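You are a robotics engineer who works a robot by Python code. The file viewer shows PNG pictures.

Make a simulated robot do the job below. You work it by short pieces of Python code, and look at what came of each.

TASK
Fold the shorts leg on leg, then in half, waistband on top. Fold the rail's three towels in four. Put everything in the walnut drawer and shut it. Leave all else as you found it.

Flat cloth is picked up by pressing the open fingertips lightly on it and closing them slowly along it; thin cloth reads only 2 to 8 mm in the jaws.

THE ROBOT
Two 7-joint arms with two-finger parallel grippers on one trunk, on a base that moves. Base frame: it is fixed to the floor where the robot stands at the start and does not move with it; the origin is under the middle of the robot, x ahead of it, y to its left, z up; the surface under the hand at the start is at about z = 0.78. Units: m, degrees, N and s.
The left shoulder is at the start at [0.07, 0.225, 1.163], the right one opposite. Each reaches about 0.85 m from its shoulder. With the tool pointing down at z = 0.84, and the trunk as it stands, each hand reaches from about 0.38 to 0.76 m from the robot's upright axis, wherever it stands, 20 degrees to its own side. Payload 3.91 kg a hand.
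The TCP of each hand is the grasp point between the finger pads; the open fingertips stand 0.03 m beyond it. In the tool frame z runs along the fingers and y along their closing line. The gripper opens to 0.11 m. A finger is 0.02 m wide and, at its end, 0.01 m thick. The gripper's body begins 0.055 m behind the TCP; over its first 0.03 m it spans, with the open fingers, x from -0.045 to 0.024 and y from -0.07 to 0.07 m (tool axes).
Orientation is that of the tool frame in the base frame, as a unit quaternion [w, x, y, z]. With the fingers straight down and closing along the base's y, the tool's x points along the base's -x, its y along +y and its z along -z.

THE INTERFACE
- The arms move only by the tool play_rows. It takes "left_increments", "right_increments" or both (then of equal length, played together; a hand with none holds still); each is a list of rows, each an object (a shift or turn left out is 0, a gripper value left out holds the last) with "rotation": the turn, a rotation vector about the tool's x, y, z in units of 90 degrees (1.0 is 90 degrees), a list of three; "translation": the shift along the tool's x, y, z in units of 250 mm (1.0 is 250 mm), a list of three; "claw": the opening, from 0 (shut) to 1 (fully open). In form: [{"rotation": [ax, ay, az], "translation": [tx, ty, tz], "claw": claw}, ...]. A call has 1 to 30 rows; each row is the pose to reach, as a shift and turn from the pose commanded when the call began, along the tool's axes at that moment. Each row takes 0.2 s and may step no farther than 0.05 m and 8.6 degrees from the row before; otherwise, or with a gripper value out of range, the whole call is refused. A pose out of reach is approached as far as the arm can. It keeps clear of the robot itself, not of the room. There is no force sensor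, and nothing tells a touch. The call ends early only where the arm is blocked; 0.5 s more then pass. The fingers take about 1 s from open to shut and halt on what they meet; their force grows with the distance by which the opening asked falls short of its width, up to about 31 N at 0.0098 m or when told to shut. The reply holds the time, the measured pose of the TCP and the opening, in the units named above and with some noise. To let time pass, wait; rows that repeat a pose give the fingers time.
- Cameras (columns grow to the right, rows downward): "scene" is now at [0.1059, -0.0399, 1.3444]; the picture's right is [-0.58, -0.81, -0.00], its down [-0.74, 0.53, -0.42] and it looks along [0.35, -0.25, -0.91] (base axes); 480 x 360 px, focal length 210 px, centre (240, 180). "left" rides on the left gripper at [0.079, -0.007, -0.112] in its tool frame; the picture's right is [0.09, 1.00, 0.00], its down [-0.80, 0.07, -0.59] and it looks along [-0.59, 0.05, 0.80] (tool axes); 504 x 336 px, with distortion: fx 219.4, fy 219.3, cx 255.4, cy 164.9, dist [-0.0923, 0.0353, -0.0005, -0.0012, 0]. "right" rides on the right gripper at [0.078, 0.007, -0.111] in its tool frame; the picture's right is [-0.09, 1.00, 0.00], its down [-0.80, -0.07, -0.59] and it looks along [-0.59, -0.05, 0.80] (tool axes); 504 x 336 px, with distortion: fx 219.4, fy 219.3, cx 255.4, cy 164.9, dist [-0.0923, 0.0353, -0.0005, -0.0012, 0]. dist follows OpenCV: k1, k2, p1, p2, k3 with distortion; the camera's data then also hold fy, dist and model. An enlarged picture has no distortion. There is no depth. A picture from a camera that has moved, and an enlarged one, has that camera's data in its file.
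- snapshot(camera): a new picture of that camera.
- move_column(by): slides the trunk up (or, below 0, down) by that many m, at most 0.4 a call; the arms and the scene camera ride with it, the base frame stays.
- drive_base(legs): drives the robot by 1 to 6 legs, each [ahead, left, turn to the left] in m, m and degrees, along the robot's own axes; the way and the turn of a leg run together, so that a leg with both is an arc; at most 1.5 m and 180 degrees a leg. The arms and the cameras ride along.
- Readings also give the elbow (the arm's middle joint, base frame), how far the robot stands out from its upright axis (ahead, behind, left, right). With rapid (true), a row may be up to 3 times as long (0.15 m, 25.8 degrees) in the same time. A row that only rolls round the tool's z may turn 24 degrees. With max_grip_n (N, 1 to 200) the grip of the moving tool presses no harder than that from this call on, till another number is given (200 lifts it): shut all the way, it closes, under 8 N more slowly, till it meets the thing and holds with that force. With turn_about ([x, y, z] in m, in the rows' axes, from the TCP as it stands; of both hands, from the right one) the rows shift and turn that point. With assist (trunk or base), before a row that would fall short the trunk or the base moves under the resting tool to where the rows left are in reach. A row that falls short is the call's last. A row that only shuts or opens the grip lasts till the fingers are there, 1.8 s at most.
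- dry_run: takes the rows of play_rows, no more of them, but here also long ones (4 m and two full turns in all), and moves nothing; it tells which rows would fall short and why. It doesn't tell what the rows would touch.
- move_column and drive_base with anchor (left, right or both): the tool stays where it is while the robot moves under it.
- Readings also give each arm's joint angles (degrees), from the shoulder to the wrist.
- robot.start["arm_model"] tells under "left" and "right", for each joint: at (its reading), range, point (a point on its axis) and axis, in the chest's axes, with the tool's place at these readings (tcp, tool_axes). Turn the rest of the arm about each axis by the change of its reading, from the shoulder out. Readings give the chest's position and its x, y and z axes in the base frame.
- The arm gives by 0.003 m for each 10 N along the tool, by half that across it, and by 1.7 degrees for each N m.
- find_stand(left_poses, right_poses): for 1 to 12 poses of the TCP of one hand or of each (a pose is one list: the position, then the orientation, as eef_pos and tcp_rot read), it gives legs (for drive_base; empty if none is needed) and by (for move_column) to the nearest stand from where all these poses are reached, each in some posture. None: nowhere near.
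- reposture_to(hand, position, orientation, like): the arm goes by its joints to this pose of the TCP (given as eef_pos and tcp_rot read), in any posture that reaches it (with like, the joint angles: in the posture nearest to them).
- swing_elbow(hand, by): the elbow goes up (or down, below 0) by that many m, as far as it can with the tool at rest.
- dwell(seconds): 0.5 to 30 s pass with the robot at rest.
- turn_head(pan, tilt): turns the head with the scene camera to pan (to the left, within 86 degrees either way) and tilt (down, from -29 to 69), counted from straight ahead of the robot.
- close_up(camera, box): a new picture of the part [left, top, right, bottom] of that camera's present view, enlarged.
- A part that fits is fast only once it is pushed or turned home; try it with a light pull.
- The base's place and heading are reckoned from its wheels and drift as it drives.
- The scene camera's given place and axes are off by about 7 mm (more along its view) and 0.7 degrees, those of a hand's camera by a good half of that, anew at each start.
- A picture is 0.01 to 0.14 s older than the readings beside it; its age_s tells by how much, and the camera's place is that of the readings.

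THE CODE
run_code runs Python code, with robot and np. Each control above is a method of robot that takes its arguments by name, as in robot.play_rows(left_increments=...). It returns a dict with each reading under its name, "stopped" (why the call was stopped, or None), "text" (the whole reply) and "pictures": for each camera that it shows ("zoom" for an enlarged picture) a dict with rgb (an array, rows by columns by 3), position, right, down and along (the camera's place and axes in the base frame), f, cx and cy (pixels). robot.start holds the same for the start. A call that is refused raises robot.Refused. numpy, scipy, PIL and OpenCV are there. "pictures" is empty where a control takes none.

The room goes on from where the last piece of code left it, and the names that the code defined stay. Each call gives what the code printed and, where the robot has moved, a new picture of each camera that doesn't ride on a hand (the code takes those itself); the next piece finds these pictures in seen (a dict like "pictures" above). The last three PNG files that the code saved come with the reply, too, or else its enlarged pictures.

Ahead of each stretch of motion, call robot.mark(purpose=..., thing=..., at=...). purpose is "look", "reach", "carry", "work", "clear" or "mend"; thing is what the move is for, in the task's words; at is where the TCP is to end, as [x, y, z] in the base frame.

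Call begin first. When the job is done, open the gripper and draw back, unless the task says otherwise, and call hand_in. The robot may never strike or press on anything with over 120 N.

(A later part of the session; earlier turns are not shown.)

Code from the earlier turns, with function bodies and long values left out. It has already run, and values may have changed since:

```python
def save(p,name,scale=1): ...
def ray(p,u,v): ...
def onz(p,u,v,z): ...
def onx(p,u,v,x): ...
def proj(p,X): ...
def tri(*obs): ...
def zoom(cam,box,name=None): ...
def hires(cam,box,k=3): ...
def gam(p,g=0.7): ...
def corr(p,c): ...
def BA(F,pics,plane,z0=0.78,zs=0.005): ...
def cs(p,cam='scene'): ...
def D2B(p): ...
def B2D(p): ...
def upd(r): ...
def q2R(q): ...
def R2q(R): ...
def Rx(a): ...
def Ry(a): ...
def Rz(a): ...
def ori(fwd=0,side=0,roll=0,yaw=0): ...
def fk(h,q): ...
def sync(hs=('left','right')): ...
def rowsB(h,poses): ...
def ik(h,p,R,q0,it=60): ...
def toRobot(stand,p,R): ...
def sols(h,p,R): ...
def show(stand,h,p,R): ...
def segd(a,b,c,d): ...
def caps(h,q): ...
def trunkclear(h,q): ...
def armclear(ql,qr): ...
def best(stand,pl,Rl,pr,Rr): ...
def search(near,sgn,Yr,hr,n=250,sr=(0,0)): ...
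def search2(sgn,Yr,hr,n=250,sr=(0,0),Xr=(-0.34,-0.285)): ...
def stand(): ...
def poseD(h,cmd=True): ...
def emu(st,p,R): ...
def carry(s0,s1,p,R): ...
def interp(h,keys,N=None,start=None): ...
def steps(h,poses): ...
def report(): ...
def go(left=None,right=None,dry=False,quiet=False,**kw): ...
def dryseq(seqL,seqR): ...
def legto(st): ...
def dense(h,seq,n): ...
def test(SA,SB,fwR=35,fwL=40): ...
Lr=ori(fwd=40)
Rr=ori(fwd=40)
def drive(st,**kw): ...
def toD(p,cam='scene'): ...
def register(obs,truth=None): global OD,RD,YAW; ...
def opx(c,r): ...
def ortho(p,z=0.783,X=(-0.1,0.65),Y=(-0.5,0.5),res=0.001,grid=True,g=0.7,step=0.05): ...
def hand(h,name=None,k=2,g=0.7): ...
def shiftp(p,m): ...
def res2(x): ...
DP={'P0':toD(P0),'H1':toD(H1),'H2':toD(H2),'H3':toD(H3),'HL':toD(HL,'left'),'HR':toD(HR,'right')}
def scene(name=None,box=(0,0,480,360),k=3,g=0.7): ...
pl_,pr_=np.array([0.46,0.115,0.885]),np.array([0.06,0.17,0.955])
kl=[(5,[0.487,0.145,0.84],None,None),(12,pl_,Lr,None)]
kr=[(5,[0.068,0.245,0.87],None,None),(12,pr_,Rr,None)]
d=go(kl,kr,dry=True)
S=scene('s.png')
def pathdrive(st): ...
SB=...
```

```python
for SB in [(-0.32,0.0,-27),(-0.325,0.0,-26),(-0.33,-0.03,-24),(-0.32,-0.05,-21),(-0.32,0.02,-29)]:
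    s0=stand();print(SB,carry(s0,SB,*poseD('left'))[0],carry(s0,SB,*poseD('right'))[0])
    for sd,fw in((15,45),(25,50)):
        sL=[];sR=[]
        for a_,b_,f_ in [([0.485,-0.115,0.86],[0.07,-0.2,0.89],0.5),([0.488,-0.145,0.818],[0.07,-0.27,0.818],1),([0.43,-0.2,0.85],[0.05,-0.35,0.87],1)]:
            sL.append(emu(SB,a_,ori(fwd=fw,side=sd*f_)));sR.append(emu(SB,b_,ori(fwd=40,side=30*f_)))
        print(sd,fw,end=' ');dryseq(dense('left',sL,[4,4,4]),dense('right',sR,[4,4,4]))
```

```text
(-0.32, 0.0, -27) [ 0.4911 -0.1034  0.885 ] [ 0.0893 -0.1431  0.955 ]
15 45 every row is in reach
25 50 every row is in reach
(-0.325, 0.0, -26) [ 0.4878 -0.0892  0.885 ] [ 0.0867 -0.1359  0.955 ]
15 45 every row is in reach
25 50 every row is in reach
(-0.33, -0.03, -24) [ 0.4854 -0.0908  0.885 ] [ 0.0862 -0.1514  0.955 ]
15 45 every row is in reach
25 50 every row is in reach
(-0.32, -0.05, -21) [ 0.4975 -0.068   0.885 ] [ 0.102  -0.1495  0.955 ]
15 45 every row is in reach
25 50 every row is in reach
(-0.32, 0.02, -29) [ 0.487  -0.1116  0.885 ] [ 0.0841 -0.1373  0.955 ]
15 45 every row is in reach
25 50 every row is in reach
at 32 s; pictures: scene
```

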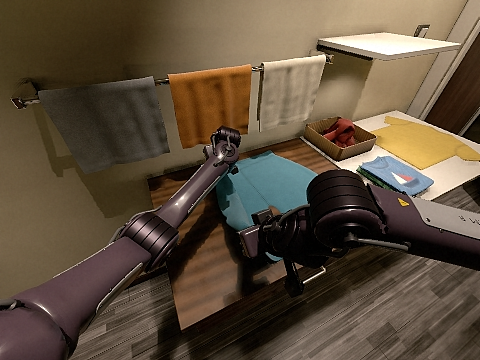

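```python
SB=(-0.33,-0.03,-23.5)
drive(SB)
H5=hires('scene',[0,0,480,360],3);save(gam(H5),'s.png')
save(ortho(toD(H5),z=0.78),'o.png');hl=hand('left','l.png')
```

```text
t 42.8 stand [ -0.33   -0.037 -23.07 ] chest z 1.1618 stopped None
  left at [ 0.4838 -0.0847  0.8858] off mm [0. 0. 0.] deg 0.0 open 0.0067 q [53.3, 6.8, -26.8, 48.5, 25.7, -72.3, 31.4] elbow [0.06 0.07 1.  ]
  right at [ 0.0865 -0.1518  0.9547] off mm [0. 0. 0.] deg 0.0 open 0.0037 q [82.8, 25.2, -81.4, 122.4, -72.4, -34.9, 137.7] elbow [-0.14 -0.48  1.13]
at 44 s; pictures: scene, s.png, o.png, l.png
```

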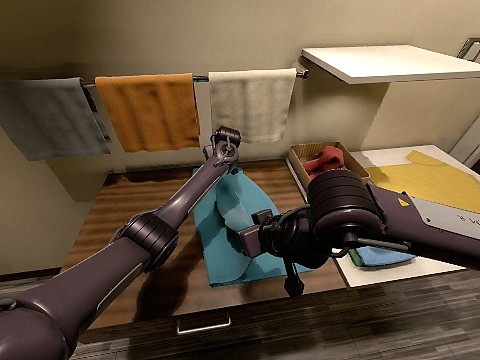

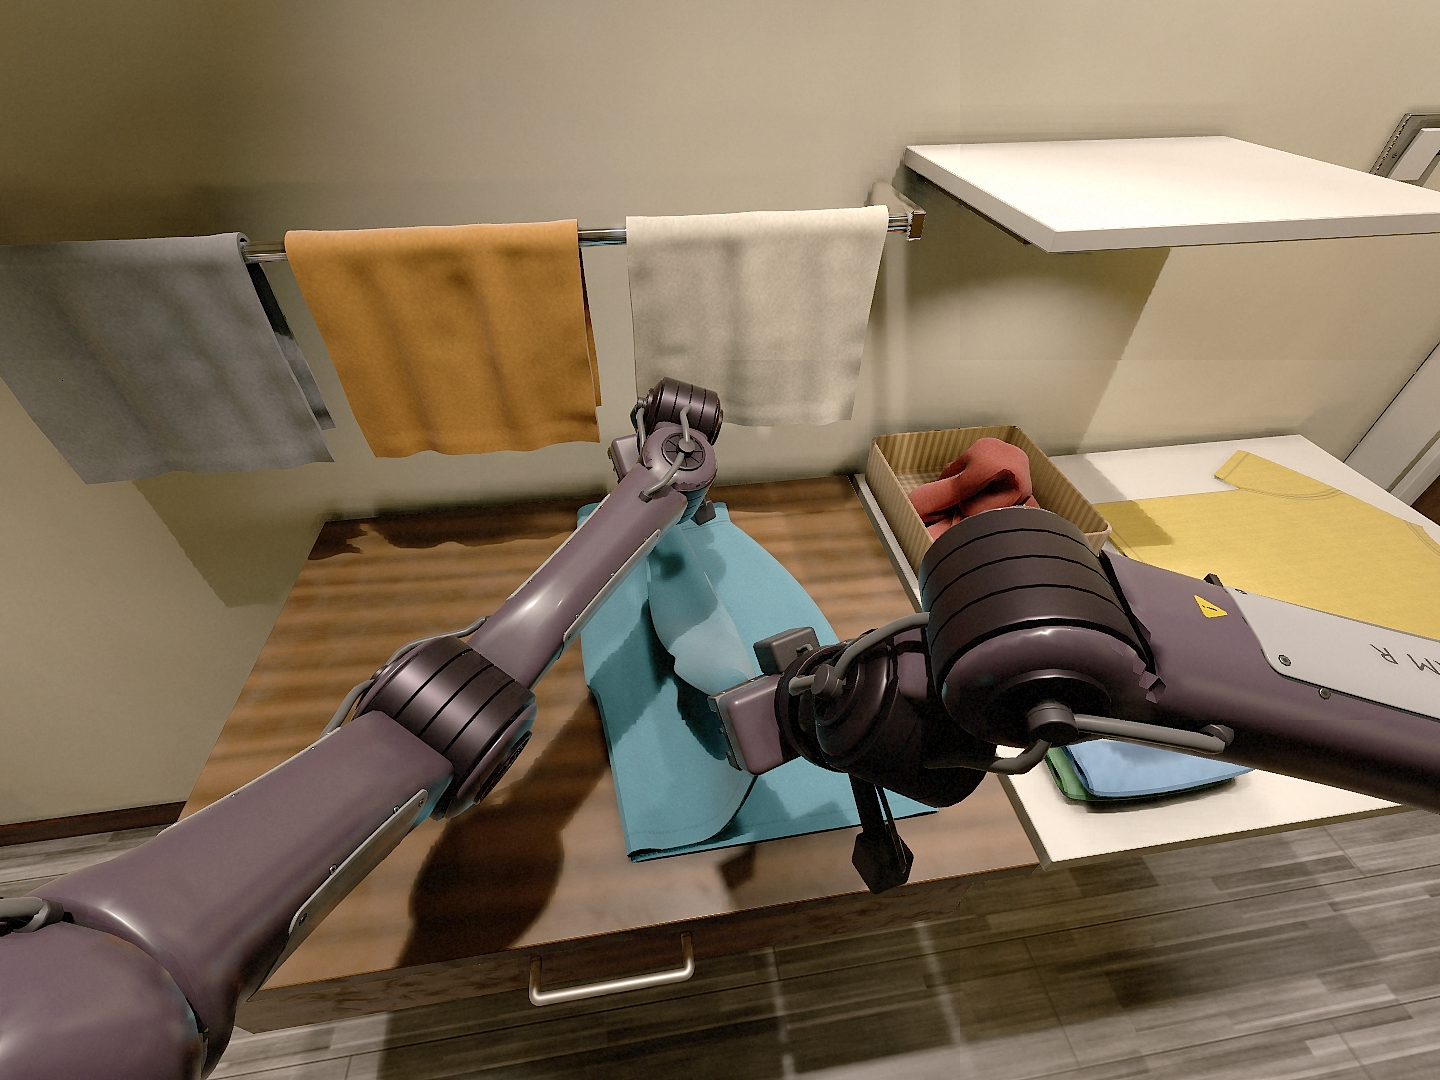

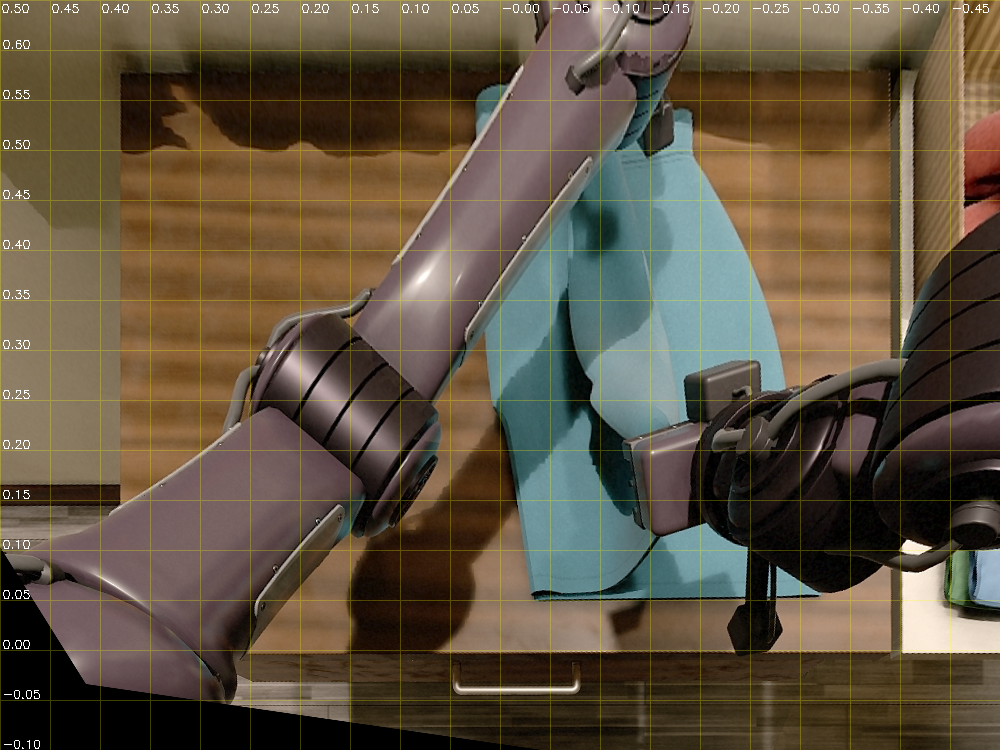

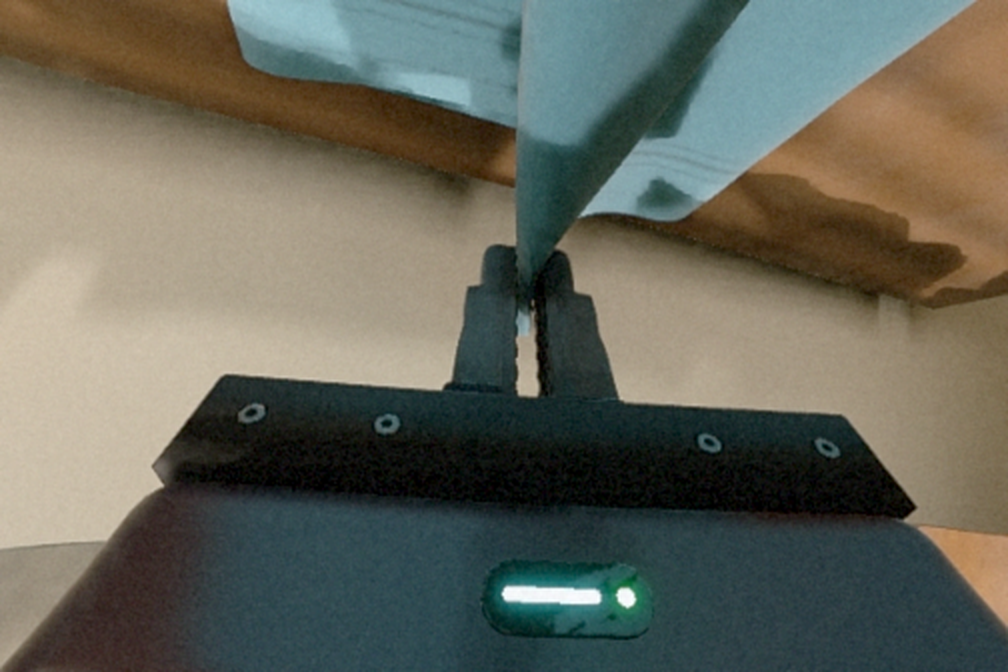

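```python
register(dict(bl=opx(121,73),br=opx(889,70),fr=opx(890,653),m=opx(250,655)),dict(m=(0,0.256)))
DP['H5']=toD(H5)
print('wr',onz(DP['H5'],727,527,0.786),onz(DP['H5'],724,503,0.793),'hem',onz(DP['H5'],937,812,0.785))
kl=[(5,[0.488,-0.125,0.862],ori(fwd=44,side=10,yaw=5),None),(12,[0.489,-0.166,0.82],ori(fwd=46,side=22),None)]
kr=[(5,[0.078,-0.22,0.905],ori(fwd=40,side=13,yaw=5),None),(12,[0.072,-0.296,0.818],ori(fwd=40,side=30),None)]
d=go(kl,kr,dry=True)
if 'every row' in d['text']: go(kl,kr)
S=scene('s.png',(120,120,400,330),4);hl=hand('left','l.png');hr=hand('right','r.png')
```

```text
turn 0.1 shift [-0.0013 -0.0055] res [-1.9672  2.4935 -3.645  -1.5054  2.3559 -1.4936  3.2563  0.5055]
wr [ 0.4774 -0.1802  0.786 ] [ 0.5223 -0.1827  0.793 ] hem [ 0.0525 -0.3112  0.785 ]
{'left': (0.012, 3.3), 'right': (0.021, 3.6)} 12
left hand would fall short: row 10, 11, 12 (row 10: joint 4 at its end (1 is at the shoulder); short by 0.008 m and 2.0 degrees; the last pose is in reach with the trunk moved by -0.05 m; with assist the robot looks for a place from which the rows are in reach)
at 44 s; pictures: scene, s.png, l.png, r.png
```

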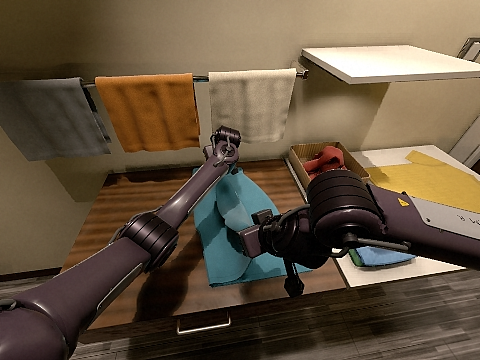

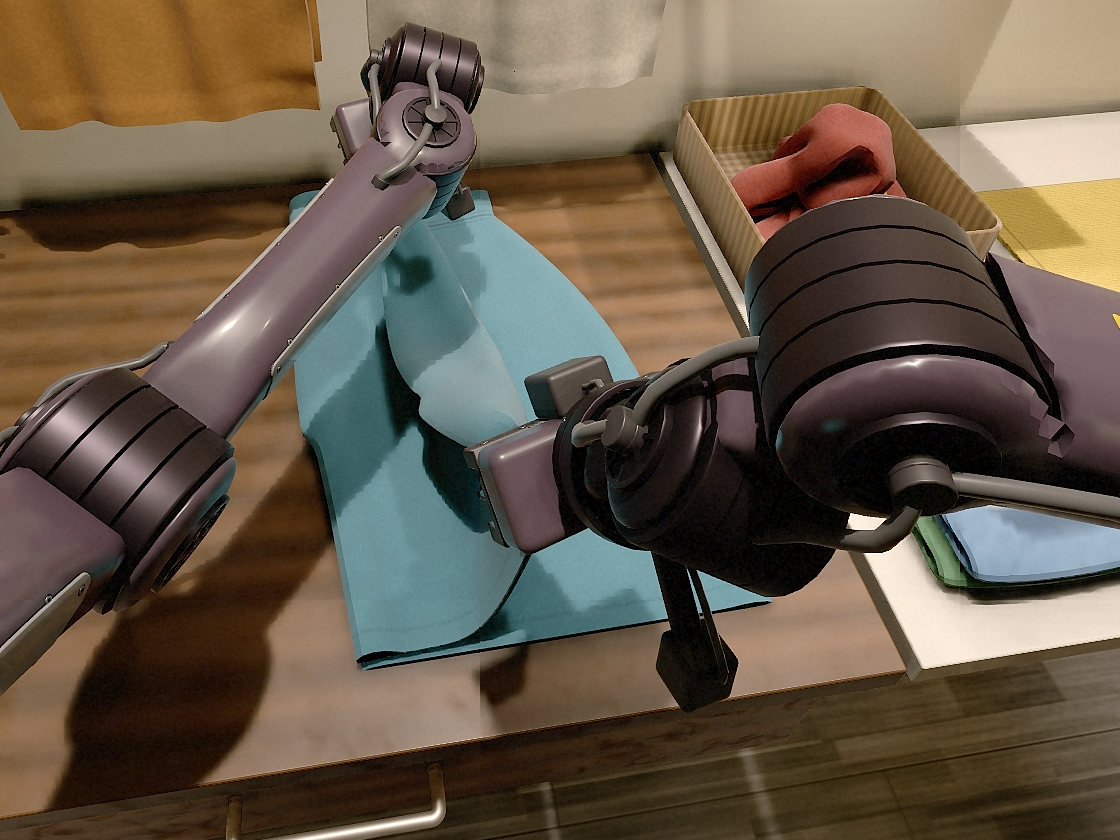

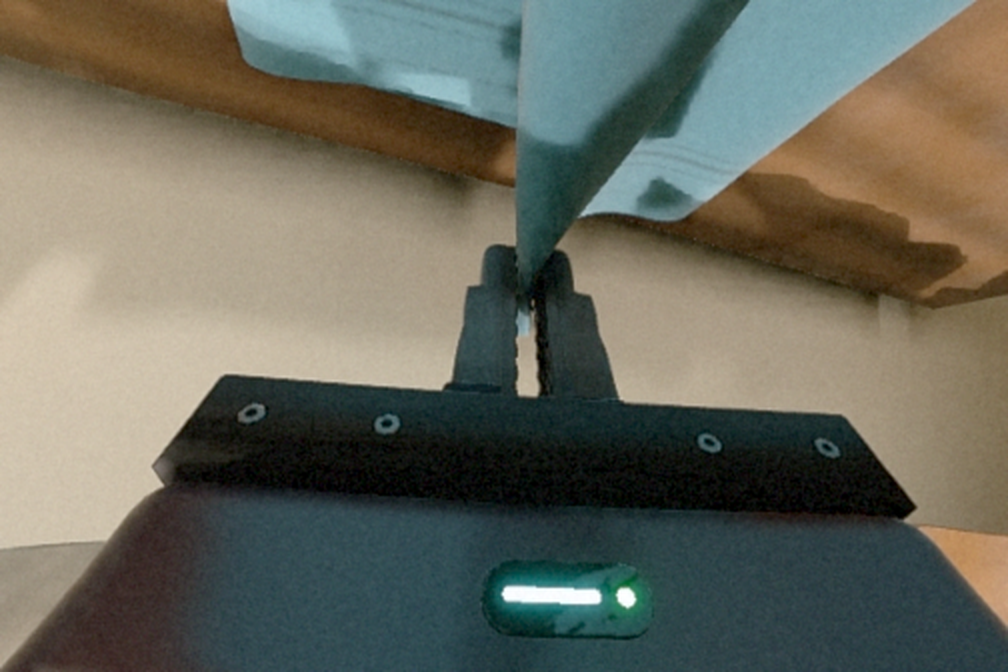

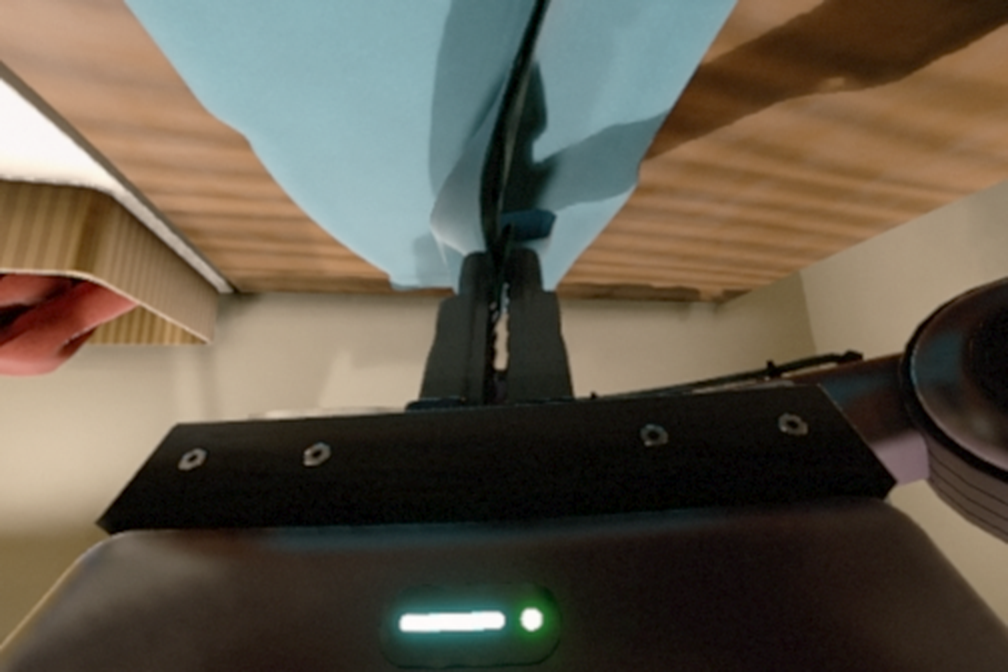

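```python
kl=[(5,[0.485,-0.125,0.862],ori(fwd=43,side=4,yaw=5),None),(12,[0.482,-0.162,0.822],ori(fwd=45,side=12),None)]
kr=[(5,[0.078,-0.22,0.905],ori(fwd=40,side=13,yaw=5),None),(12,[0.072,-0.296,0.818],ori(fwd=40,side=30),None)]
d=go(kl,kr,dry=True)
if 'every row' in d['text']: go(kl,kr)
S=scene('s.png',(120,120,400,330),4);hl=hand('left','l.png');hr=hand('right','r.png')
```

```text
{'left': (0.012, 2.7), 'right': (0.021, 3.6)} 12
every row is in reach
t 47.8 stand [ -0.329  -0.031 -23.168] chest z 1.1617 stopped None
  left at [ 0.4816 -0.1615  0.8214] off mm [-0.4  0.5 -0.6] deg 0.3 open 0.0067 q [59.5, -2.9, -37.3, 24.1, 18.3, -53.7, 31.0] elbow [0.06 0.02 1.02]
  right at [ 0.0719 -0.2966  0.8188] off mm [-0.1 -0.6  0.8] deg 0.2 open 0.0037 q [55.1, 61.5, -84.6, 116.7, -23.0, -14.6, 110.0] elbow [-0.33 -0.55  1.07]
at 48 s; pictures: scene, s.png, l.png, r.png
```

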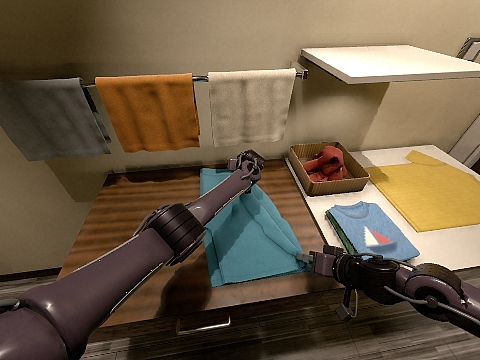

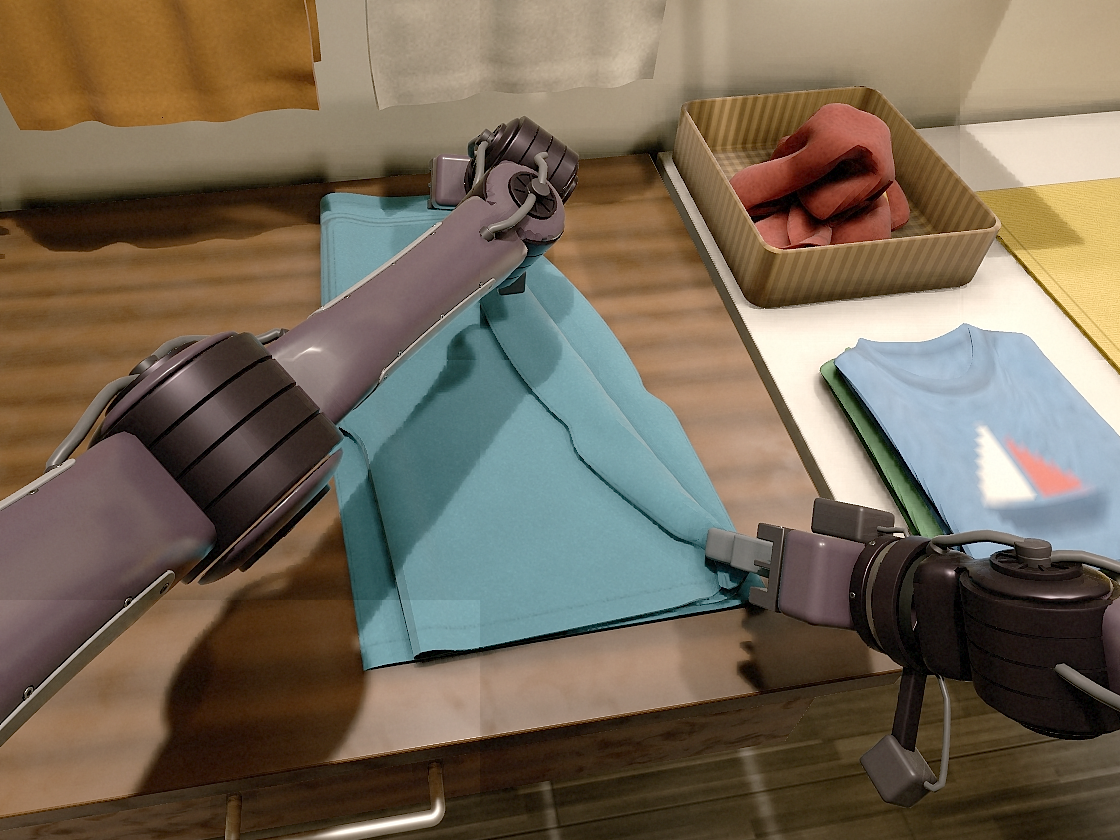

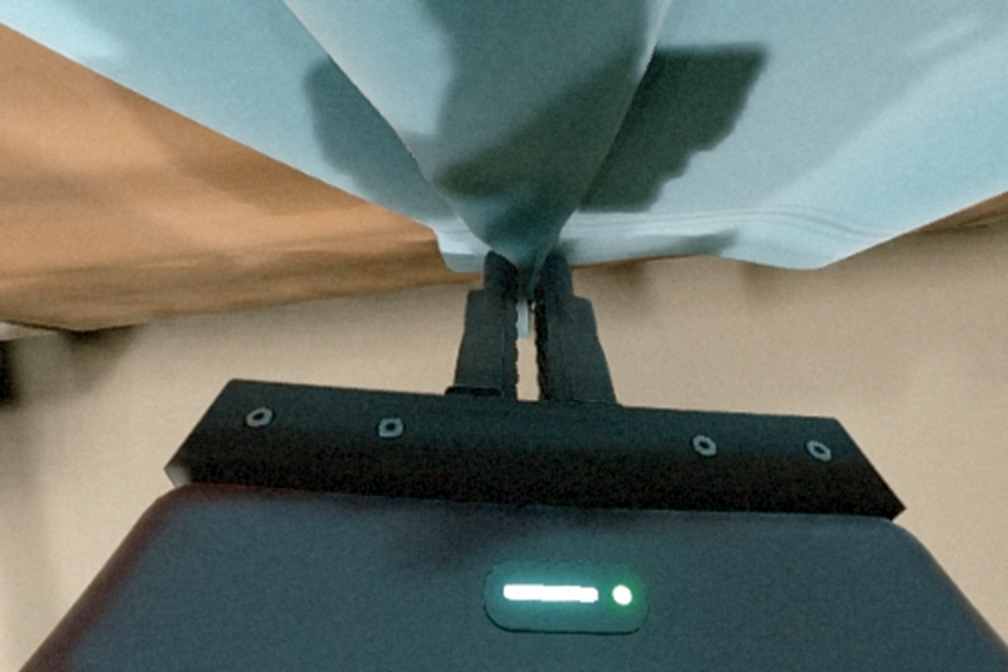

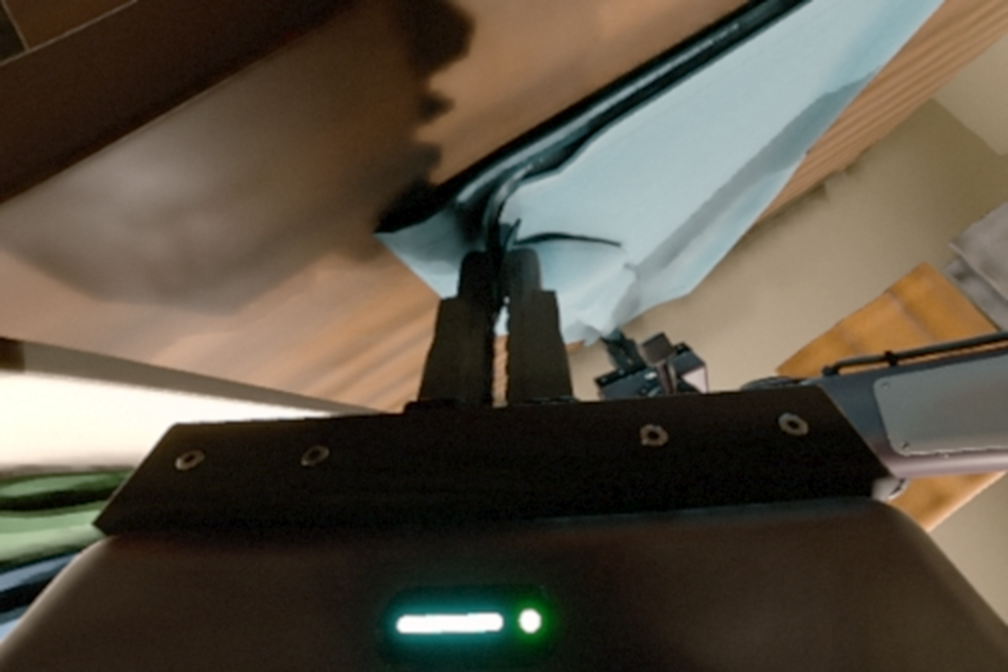

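```python
robot.mark(purpose='clear',thing='shorts',at=[float(x) for x in D2B([0.40,-0.12,0.90])])
kl=[(4,[0.478,-0.16,0.83],None,0.4),(7,[0.465,-0.16,0.855],None,0.45),(13,[0.40,-0.10,0.91],ori(fwd=40),0.55)]
kr=[(4,[0.072,-0.298,0.833],None,0.4),(7,[0.068,-0.31,0.86],None,0.45),(13,[0.06,-0.34,0.92],ori(fwd=35,side=12),0.55)]
d=go(kl,kr,dry=True)
if 'every row' in d['text']: go(kl,kr)
S=scene('s.png',(120,120,400,330),4);save(ortho(S,0.79),'o.png');hl=hand('left','l.png')
```

```text
{'left': (0.022, 2.2), 'right': (0.014, 3.1)} 13
every row is in reach
t 52.2 stand [ -0.329  -0.031 -23.168] chest z 1.1625 stopped None
  left at [ 0.4    -0.0999  0.9099] off mm [ 0.   0.1 -0.1] deg 0.2 open 0.061 q [36.6, 11.2, -24.5, 81.6, 25.0, -81.1, 18.0] elbow [0.02 0.12 0.94]
  right at [ 0.0606 -0.3396  0.9206] off mm [0.6 0.4 0.6] deg 0.2 open 0.0607 q [74.2, 63.1, -77.7, 125.6, -56.7, -18.9, 124.0] elbow [-0.32 -0.56  1.12]
at 52 s; pictures: scene, s.png, o.png, l.png
```

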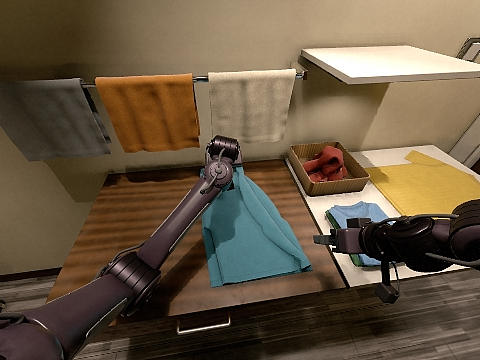

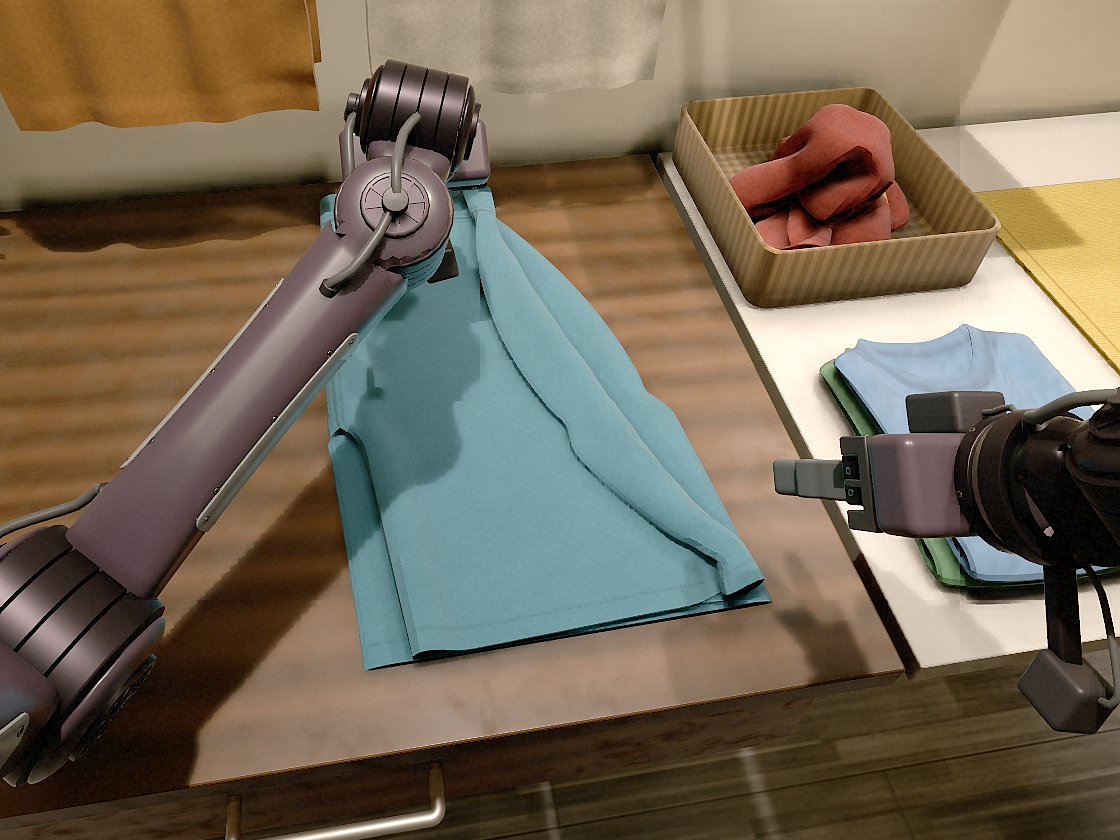

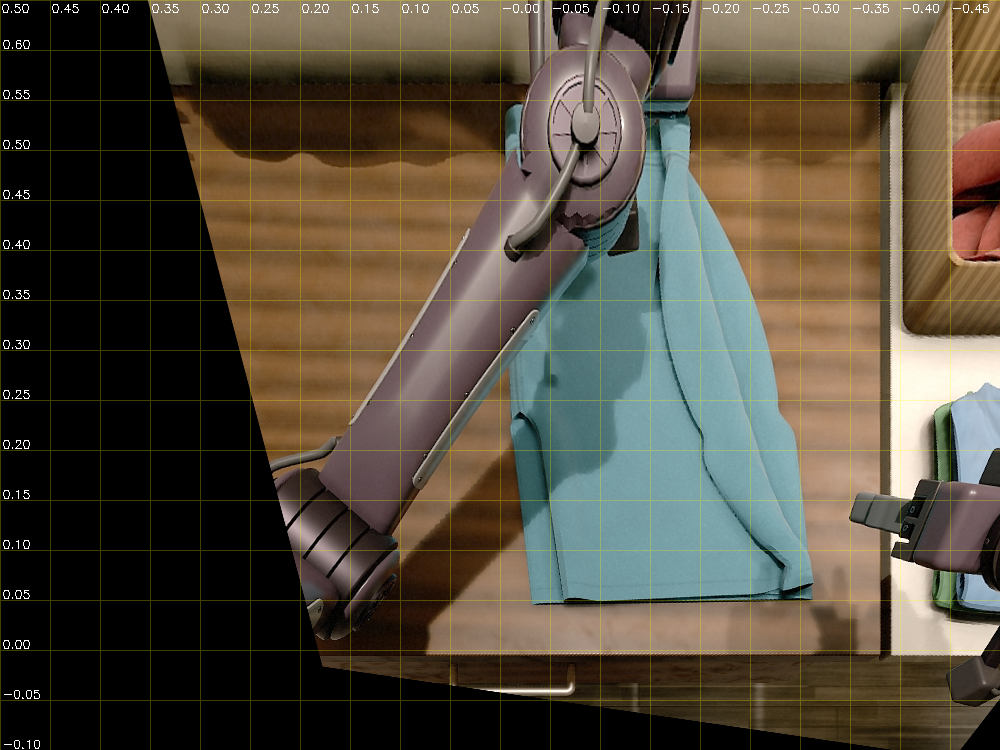

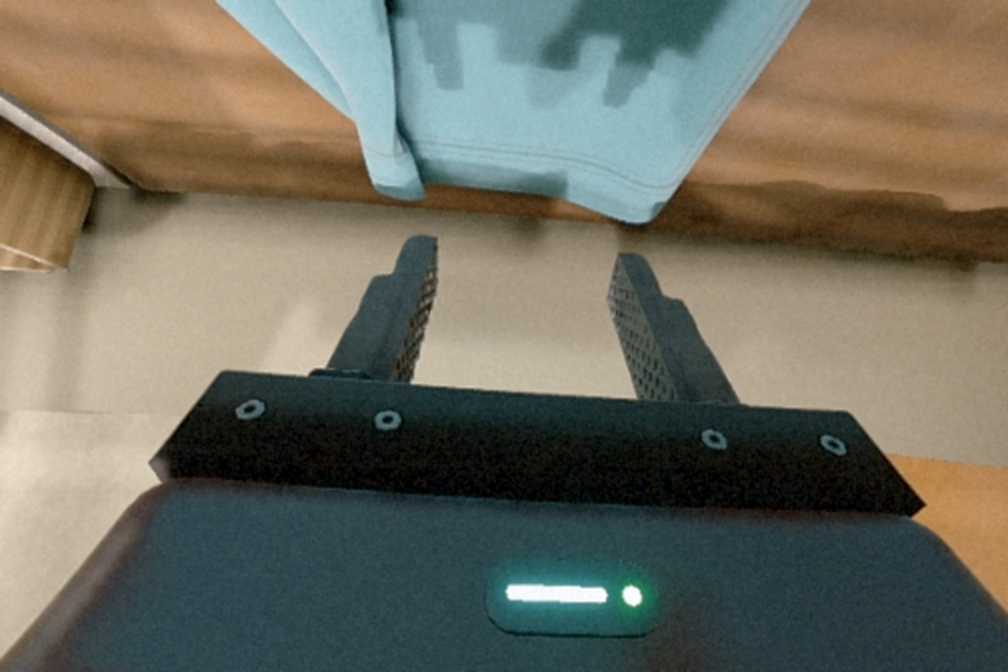

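```python
hr=hand('right','r.png')
a=scene('a.png',(260,230,330,290),6)
b=scene('b.png',(225,165,305,255),6)
```

```text
at 52 s; pictures: r.png, a.png, b.png
```

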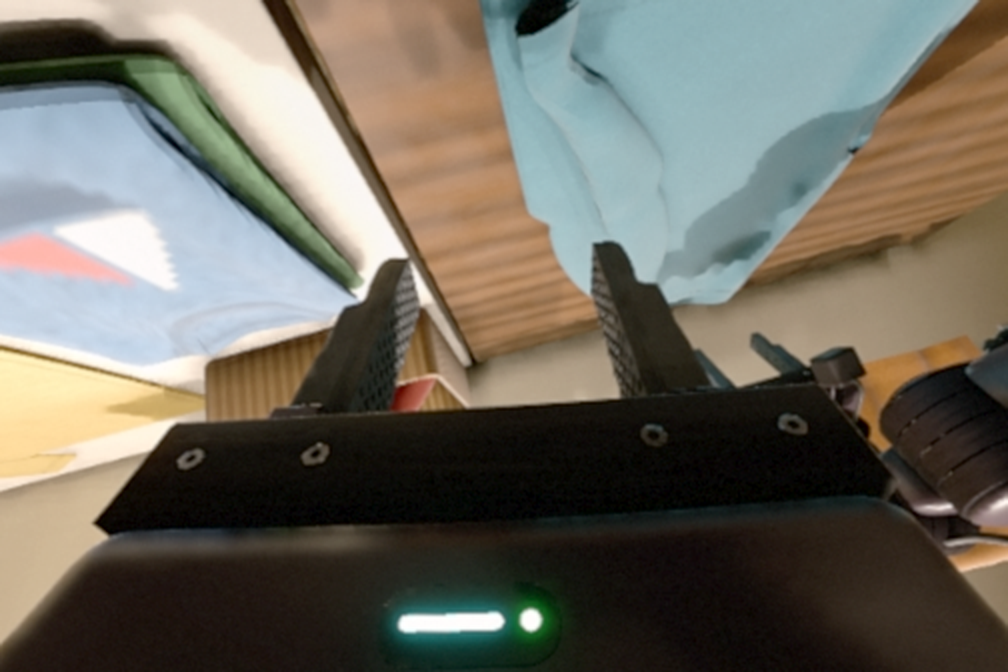

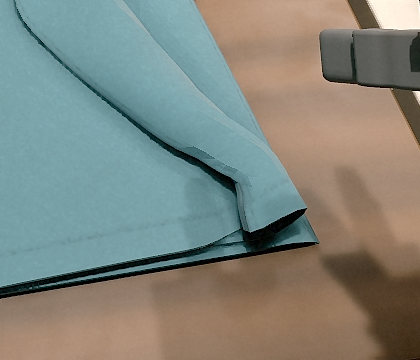

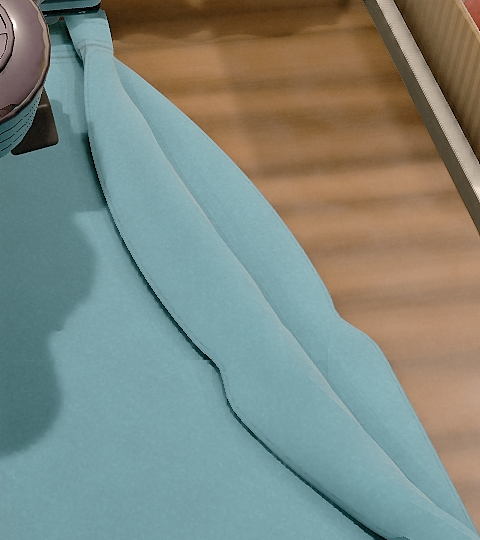

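```python
SC=(-0.295,-0.14,0)
pathdrive(SC)
robot.mark(purpose='reach',thing='shorts (turned-back side edge)',at=[float(x) for x in D2B([0.27,-0.15,0.822])])
drive(SC)
upd(robot.turn_head(pan=3,tilt=42))
H6=hires('scene',[0,0,480,360],3);save(gam(H6),'s.png')
save(ortho(toD(H6),z=0.78),'o.png')
```

```text
[ -0.329  -0.031 -23.168] [ 0.4  -0.1   0.91] [ 0.06 -0.34  0.92]
[ -0.326  -0.054 -18.534] [ 0.4064 -0.0636  0.91  ] [ 0.0869 -0.3303  0.92  ]
[ -0.321  -0.076 -13.901] [ 0.4099 -0.0269  0.91  ] [ 0.113  -0.3185  0.92  ]
[-0.314 -0.098 -9.267] [0.4104 0.0101 0.91  ] [ 0.138  -0.3046  0.92  ]
[-0.305 -0.119 -4.634] [0.4079 0.0469 0.91  ] [ 0.1618 -0.2887  0.92  ]
[-0.295 -0.14   0.   ] [0.4024 0.0834 0.91  ] [ 0.1843 -0.271   0.92  ]
t 53.6 stand [-0.295 -0.144  0.632] chest z 1.1625 stopped None
  left at [0.3998 0.0893 0.91  ] off mm [0. 0. 0.] deg 0.0 open 0.061 q [36.5, 11.2, -24.3, 81.9, 25.0, -81.2, 17.9] elbow [-0.04  0.14  0.94]
  right at [ 0.1861 -0.2669  0.9201] off mm [0. 0. 0.] deg 0.0 open 0.0607 q [74.2, 63.1, -77.7, 125.7, -56.8, -19.0, 124.2] elbow [-0.07 -0.62  1.12]
at 55 s; pictures: scene, s.png, o.png
```

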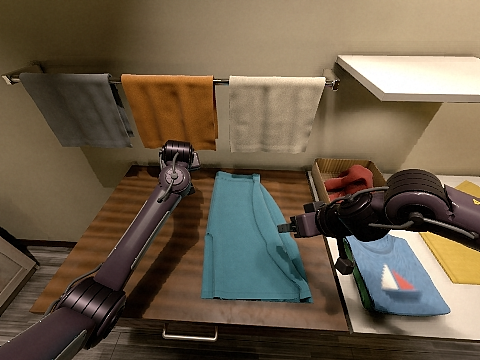

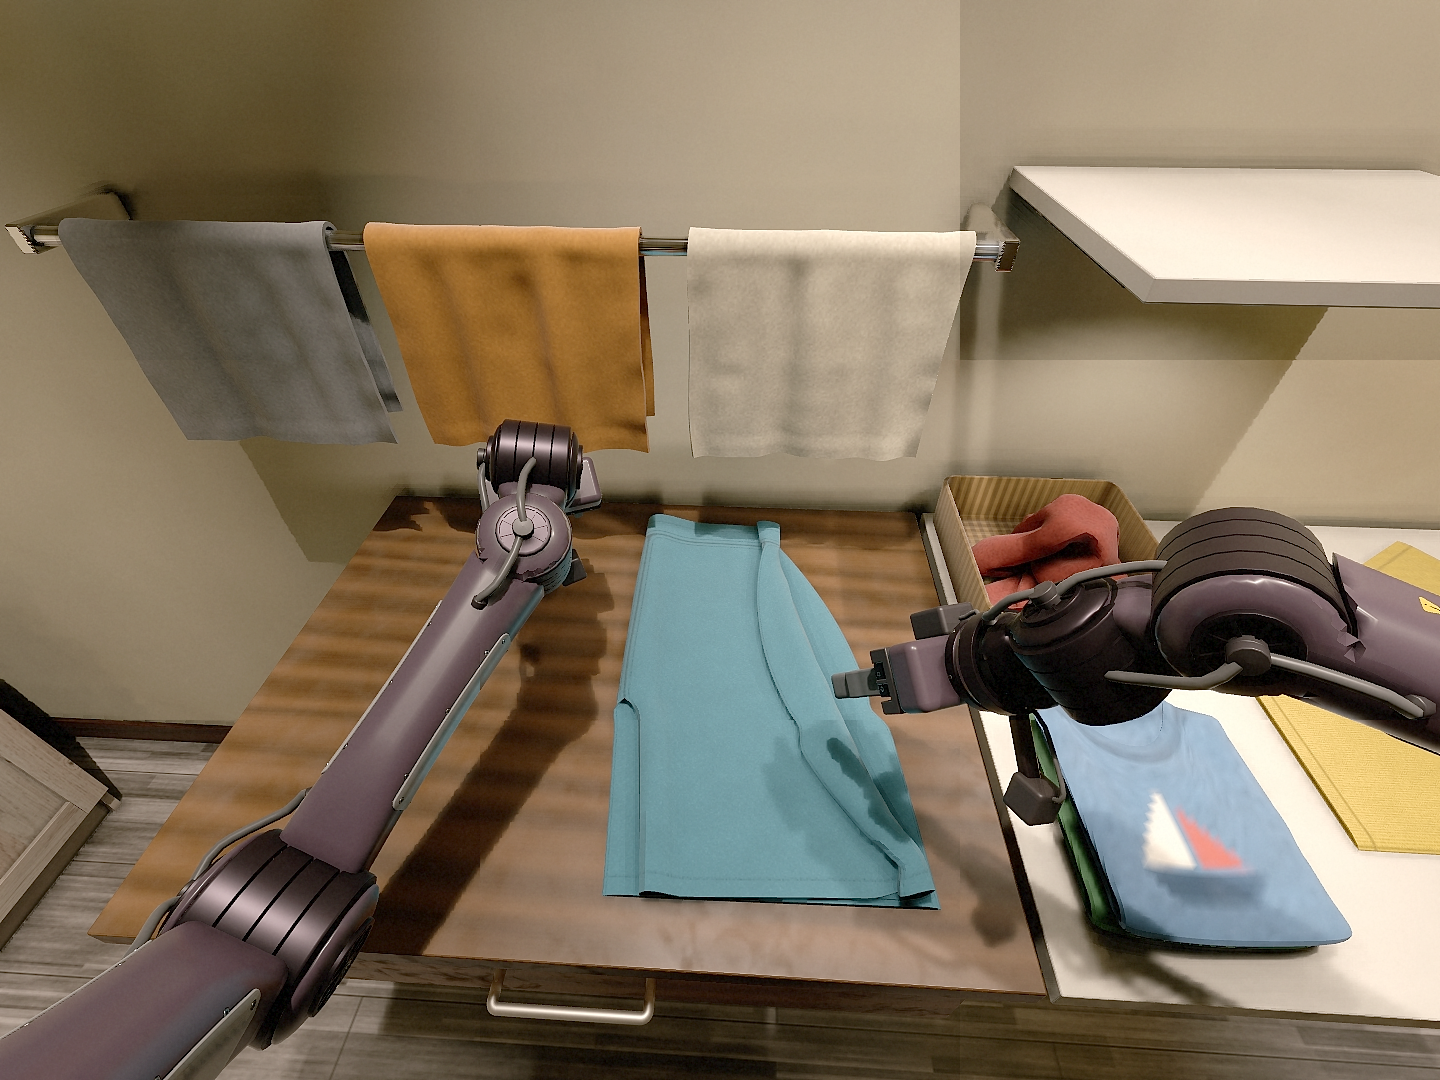

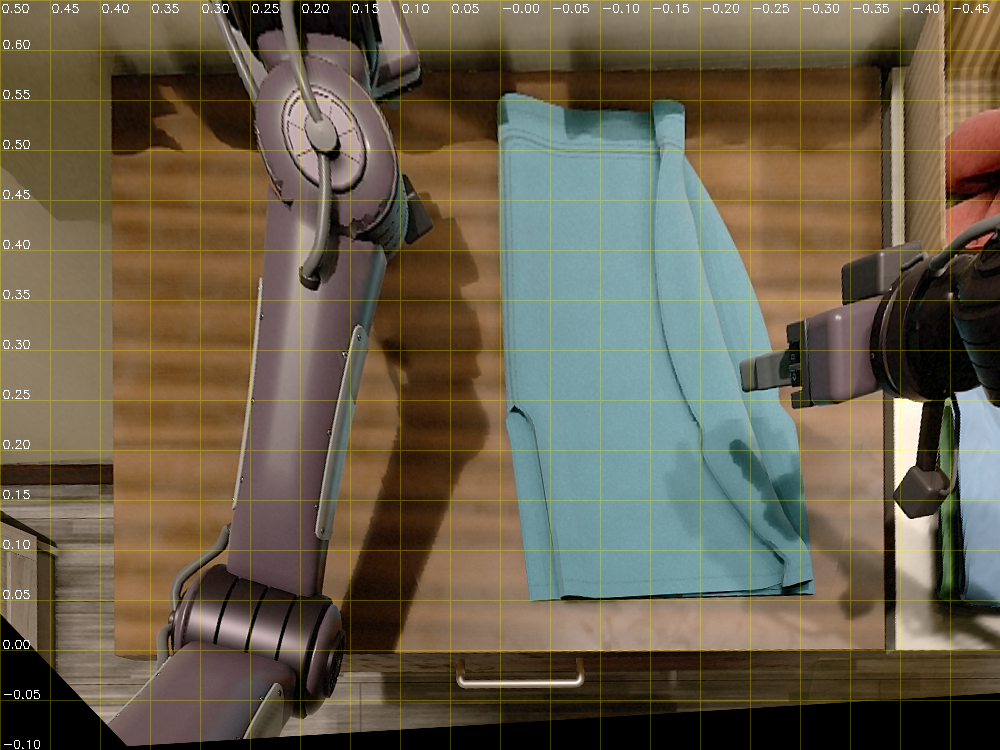

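```python
register(dict(bl=opx(112,75),br=opx(880,66),fr=opx(886,649),fl=opx(115,656)))
DP['H6']=S=toD(H6)
for uv in [(757,600),(762,650),(780,700),(800,740),(815,780),(850,820)]: print('seam',onz(S,*uv,0.795))
for uv in [(790,590),(812,650),(835,700),(865,770)]: print('fold',onz(S,*uv,0.797))
e_=Rz(15.7)[:,0];n_=-Rz(15.7)[:,1]
Rk=ori(yaw=-74.3)
c0=np.array([0.262,-0.158,0.8225])
kr=[(9,c0+[-0.005,-0.01,0.04],ori(fwd=8,yaw=-60),1.0),(15,c0,Rk,1.0)]
d=go(None,kr+[(25,c0+0.13*n_,Rk,None)],dry=True)
if 'every row' in d['text']: go(None,kr)
hr=hand('right','r.png');S=scene('s.png',(160,150,360,320),4)
```

```text
turn 0.54 shift [ 0.    -0.001] res [-1.6543  2.4545 -3.3714 -1.5112  2.6543 -0.9545  2.3714  0.0112]
seam [ 0.3813 -0.1574  0.795 ]
seam [ 0.3053 -0.1636  0.795 ]
seam [ 0.2405 -0.1827  0.795 ]
seam [ 0.195  -0.2017  0.795 ]
seam [ 0.1537 -0.2141  0.795 ]
seam [ 0.1173 -0.2434  0.795 ]
fold [ 0.3982 -0.1979  0.797 ]
fold [ 0.3067 -0.2197  0.797 ]
fold [ 0.2421 -0.2401  0.797 ]
fold [ 0.1653 -0.2622  0.797 ]
{'right': (0.019, 9.4)} 25
right hand would fall short: row 5, 6, 7, 8, 9, 10, 11, 12, 13, 14, 15, 16, 17, 18, 19, 20, 21, 22, 23, 24, 25 (row 5: joint 5, 7 at its end (1 is at the shoulder); short by 0.018 m and 10.0 degrees; another posture of the arm reaches the last pose; with assist the robot looks for a place from which the rows are in reach)
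at 55 s; pictures: scene, r.png, s.png
```

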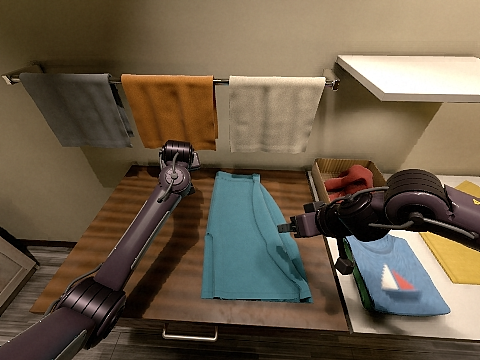

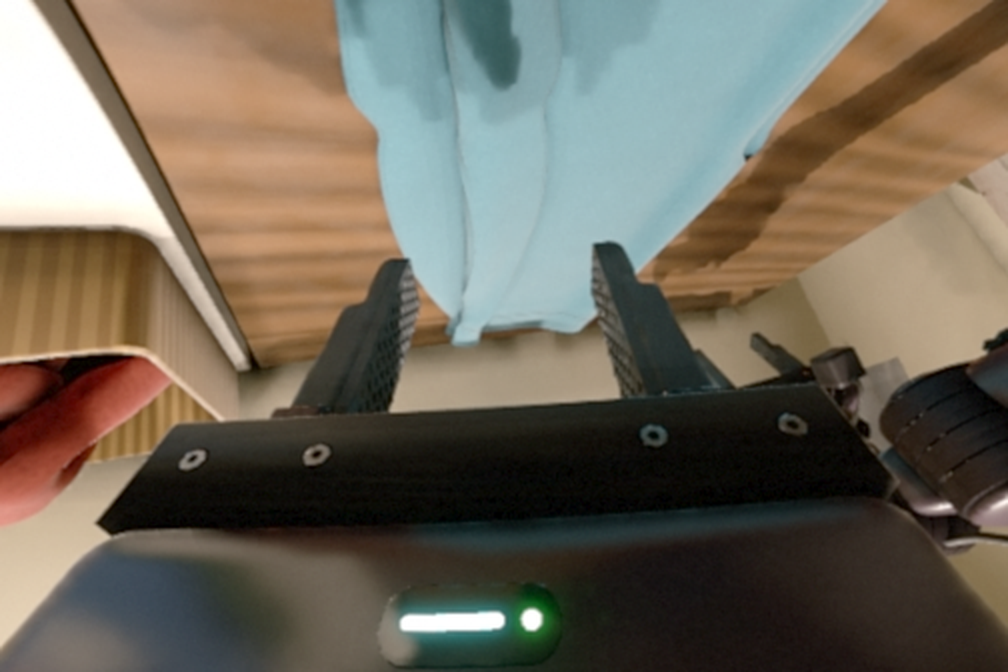

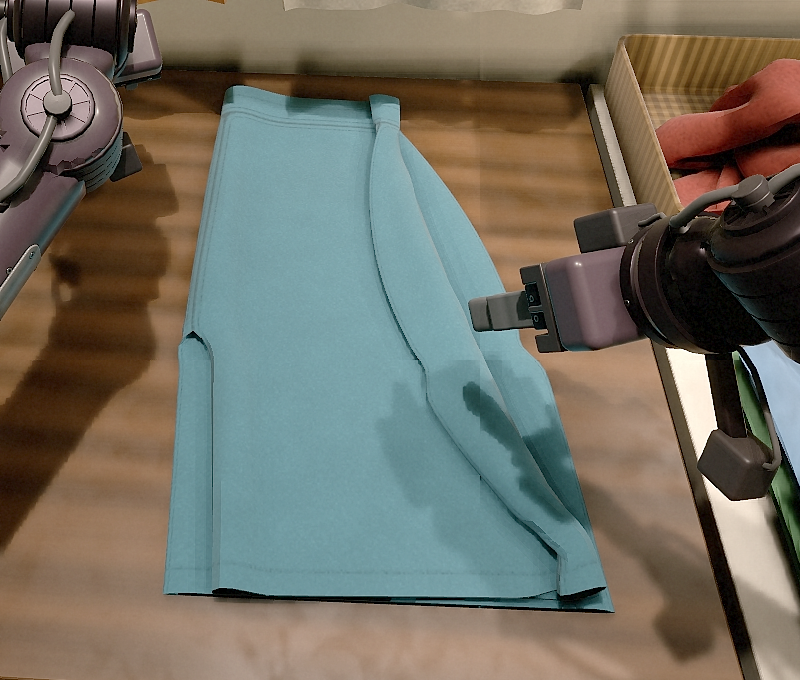

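```python
Rk=ori(yaw=105.7)
c0=np.array([0.255,-0.157,0.8225])
kr=[(11,c0+[-0.005,-0.01,0.04],ori(fwd=0,yaw=85),1.0),(17,c0,Rk,1.0)]
d=go(None,kr+[(27,c0+0.13*n_,Rk,None)],dry=True)
if 'every row' in d['text']: go(None,kr)
hr=hand('right','r.png');S=scene('s.png',(160,150,360,320),4)
```

```text
{'right': (0.018, 6.7)} 27
every row is in reach
t 59.0 stand [-0.296 -0.14   0.092] chest z 1.1615 stopped None
  left at [0.4    0.0884 0.9098] off mm [-0.6  1.9 -0.2] deg 0.2 open 0.061 q [36.6, 11.3, -24.5, 81.9, 25.1, -81.3, 18.0] elbow [-0.04  0.14  0.94]
  right at [ 0.2545 -0.1553  0.8233] off mm [-0.5  1.7  0.8] deg 0.4 open 0.1095 q [97.1, 3.3, -118.2, 67.1, -66.9, 16.8, 50.4] elbow [ 0.07 -0.36  1.19]
at 59 s; pictures: scene, r.png, s.png
```

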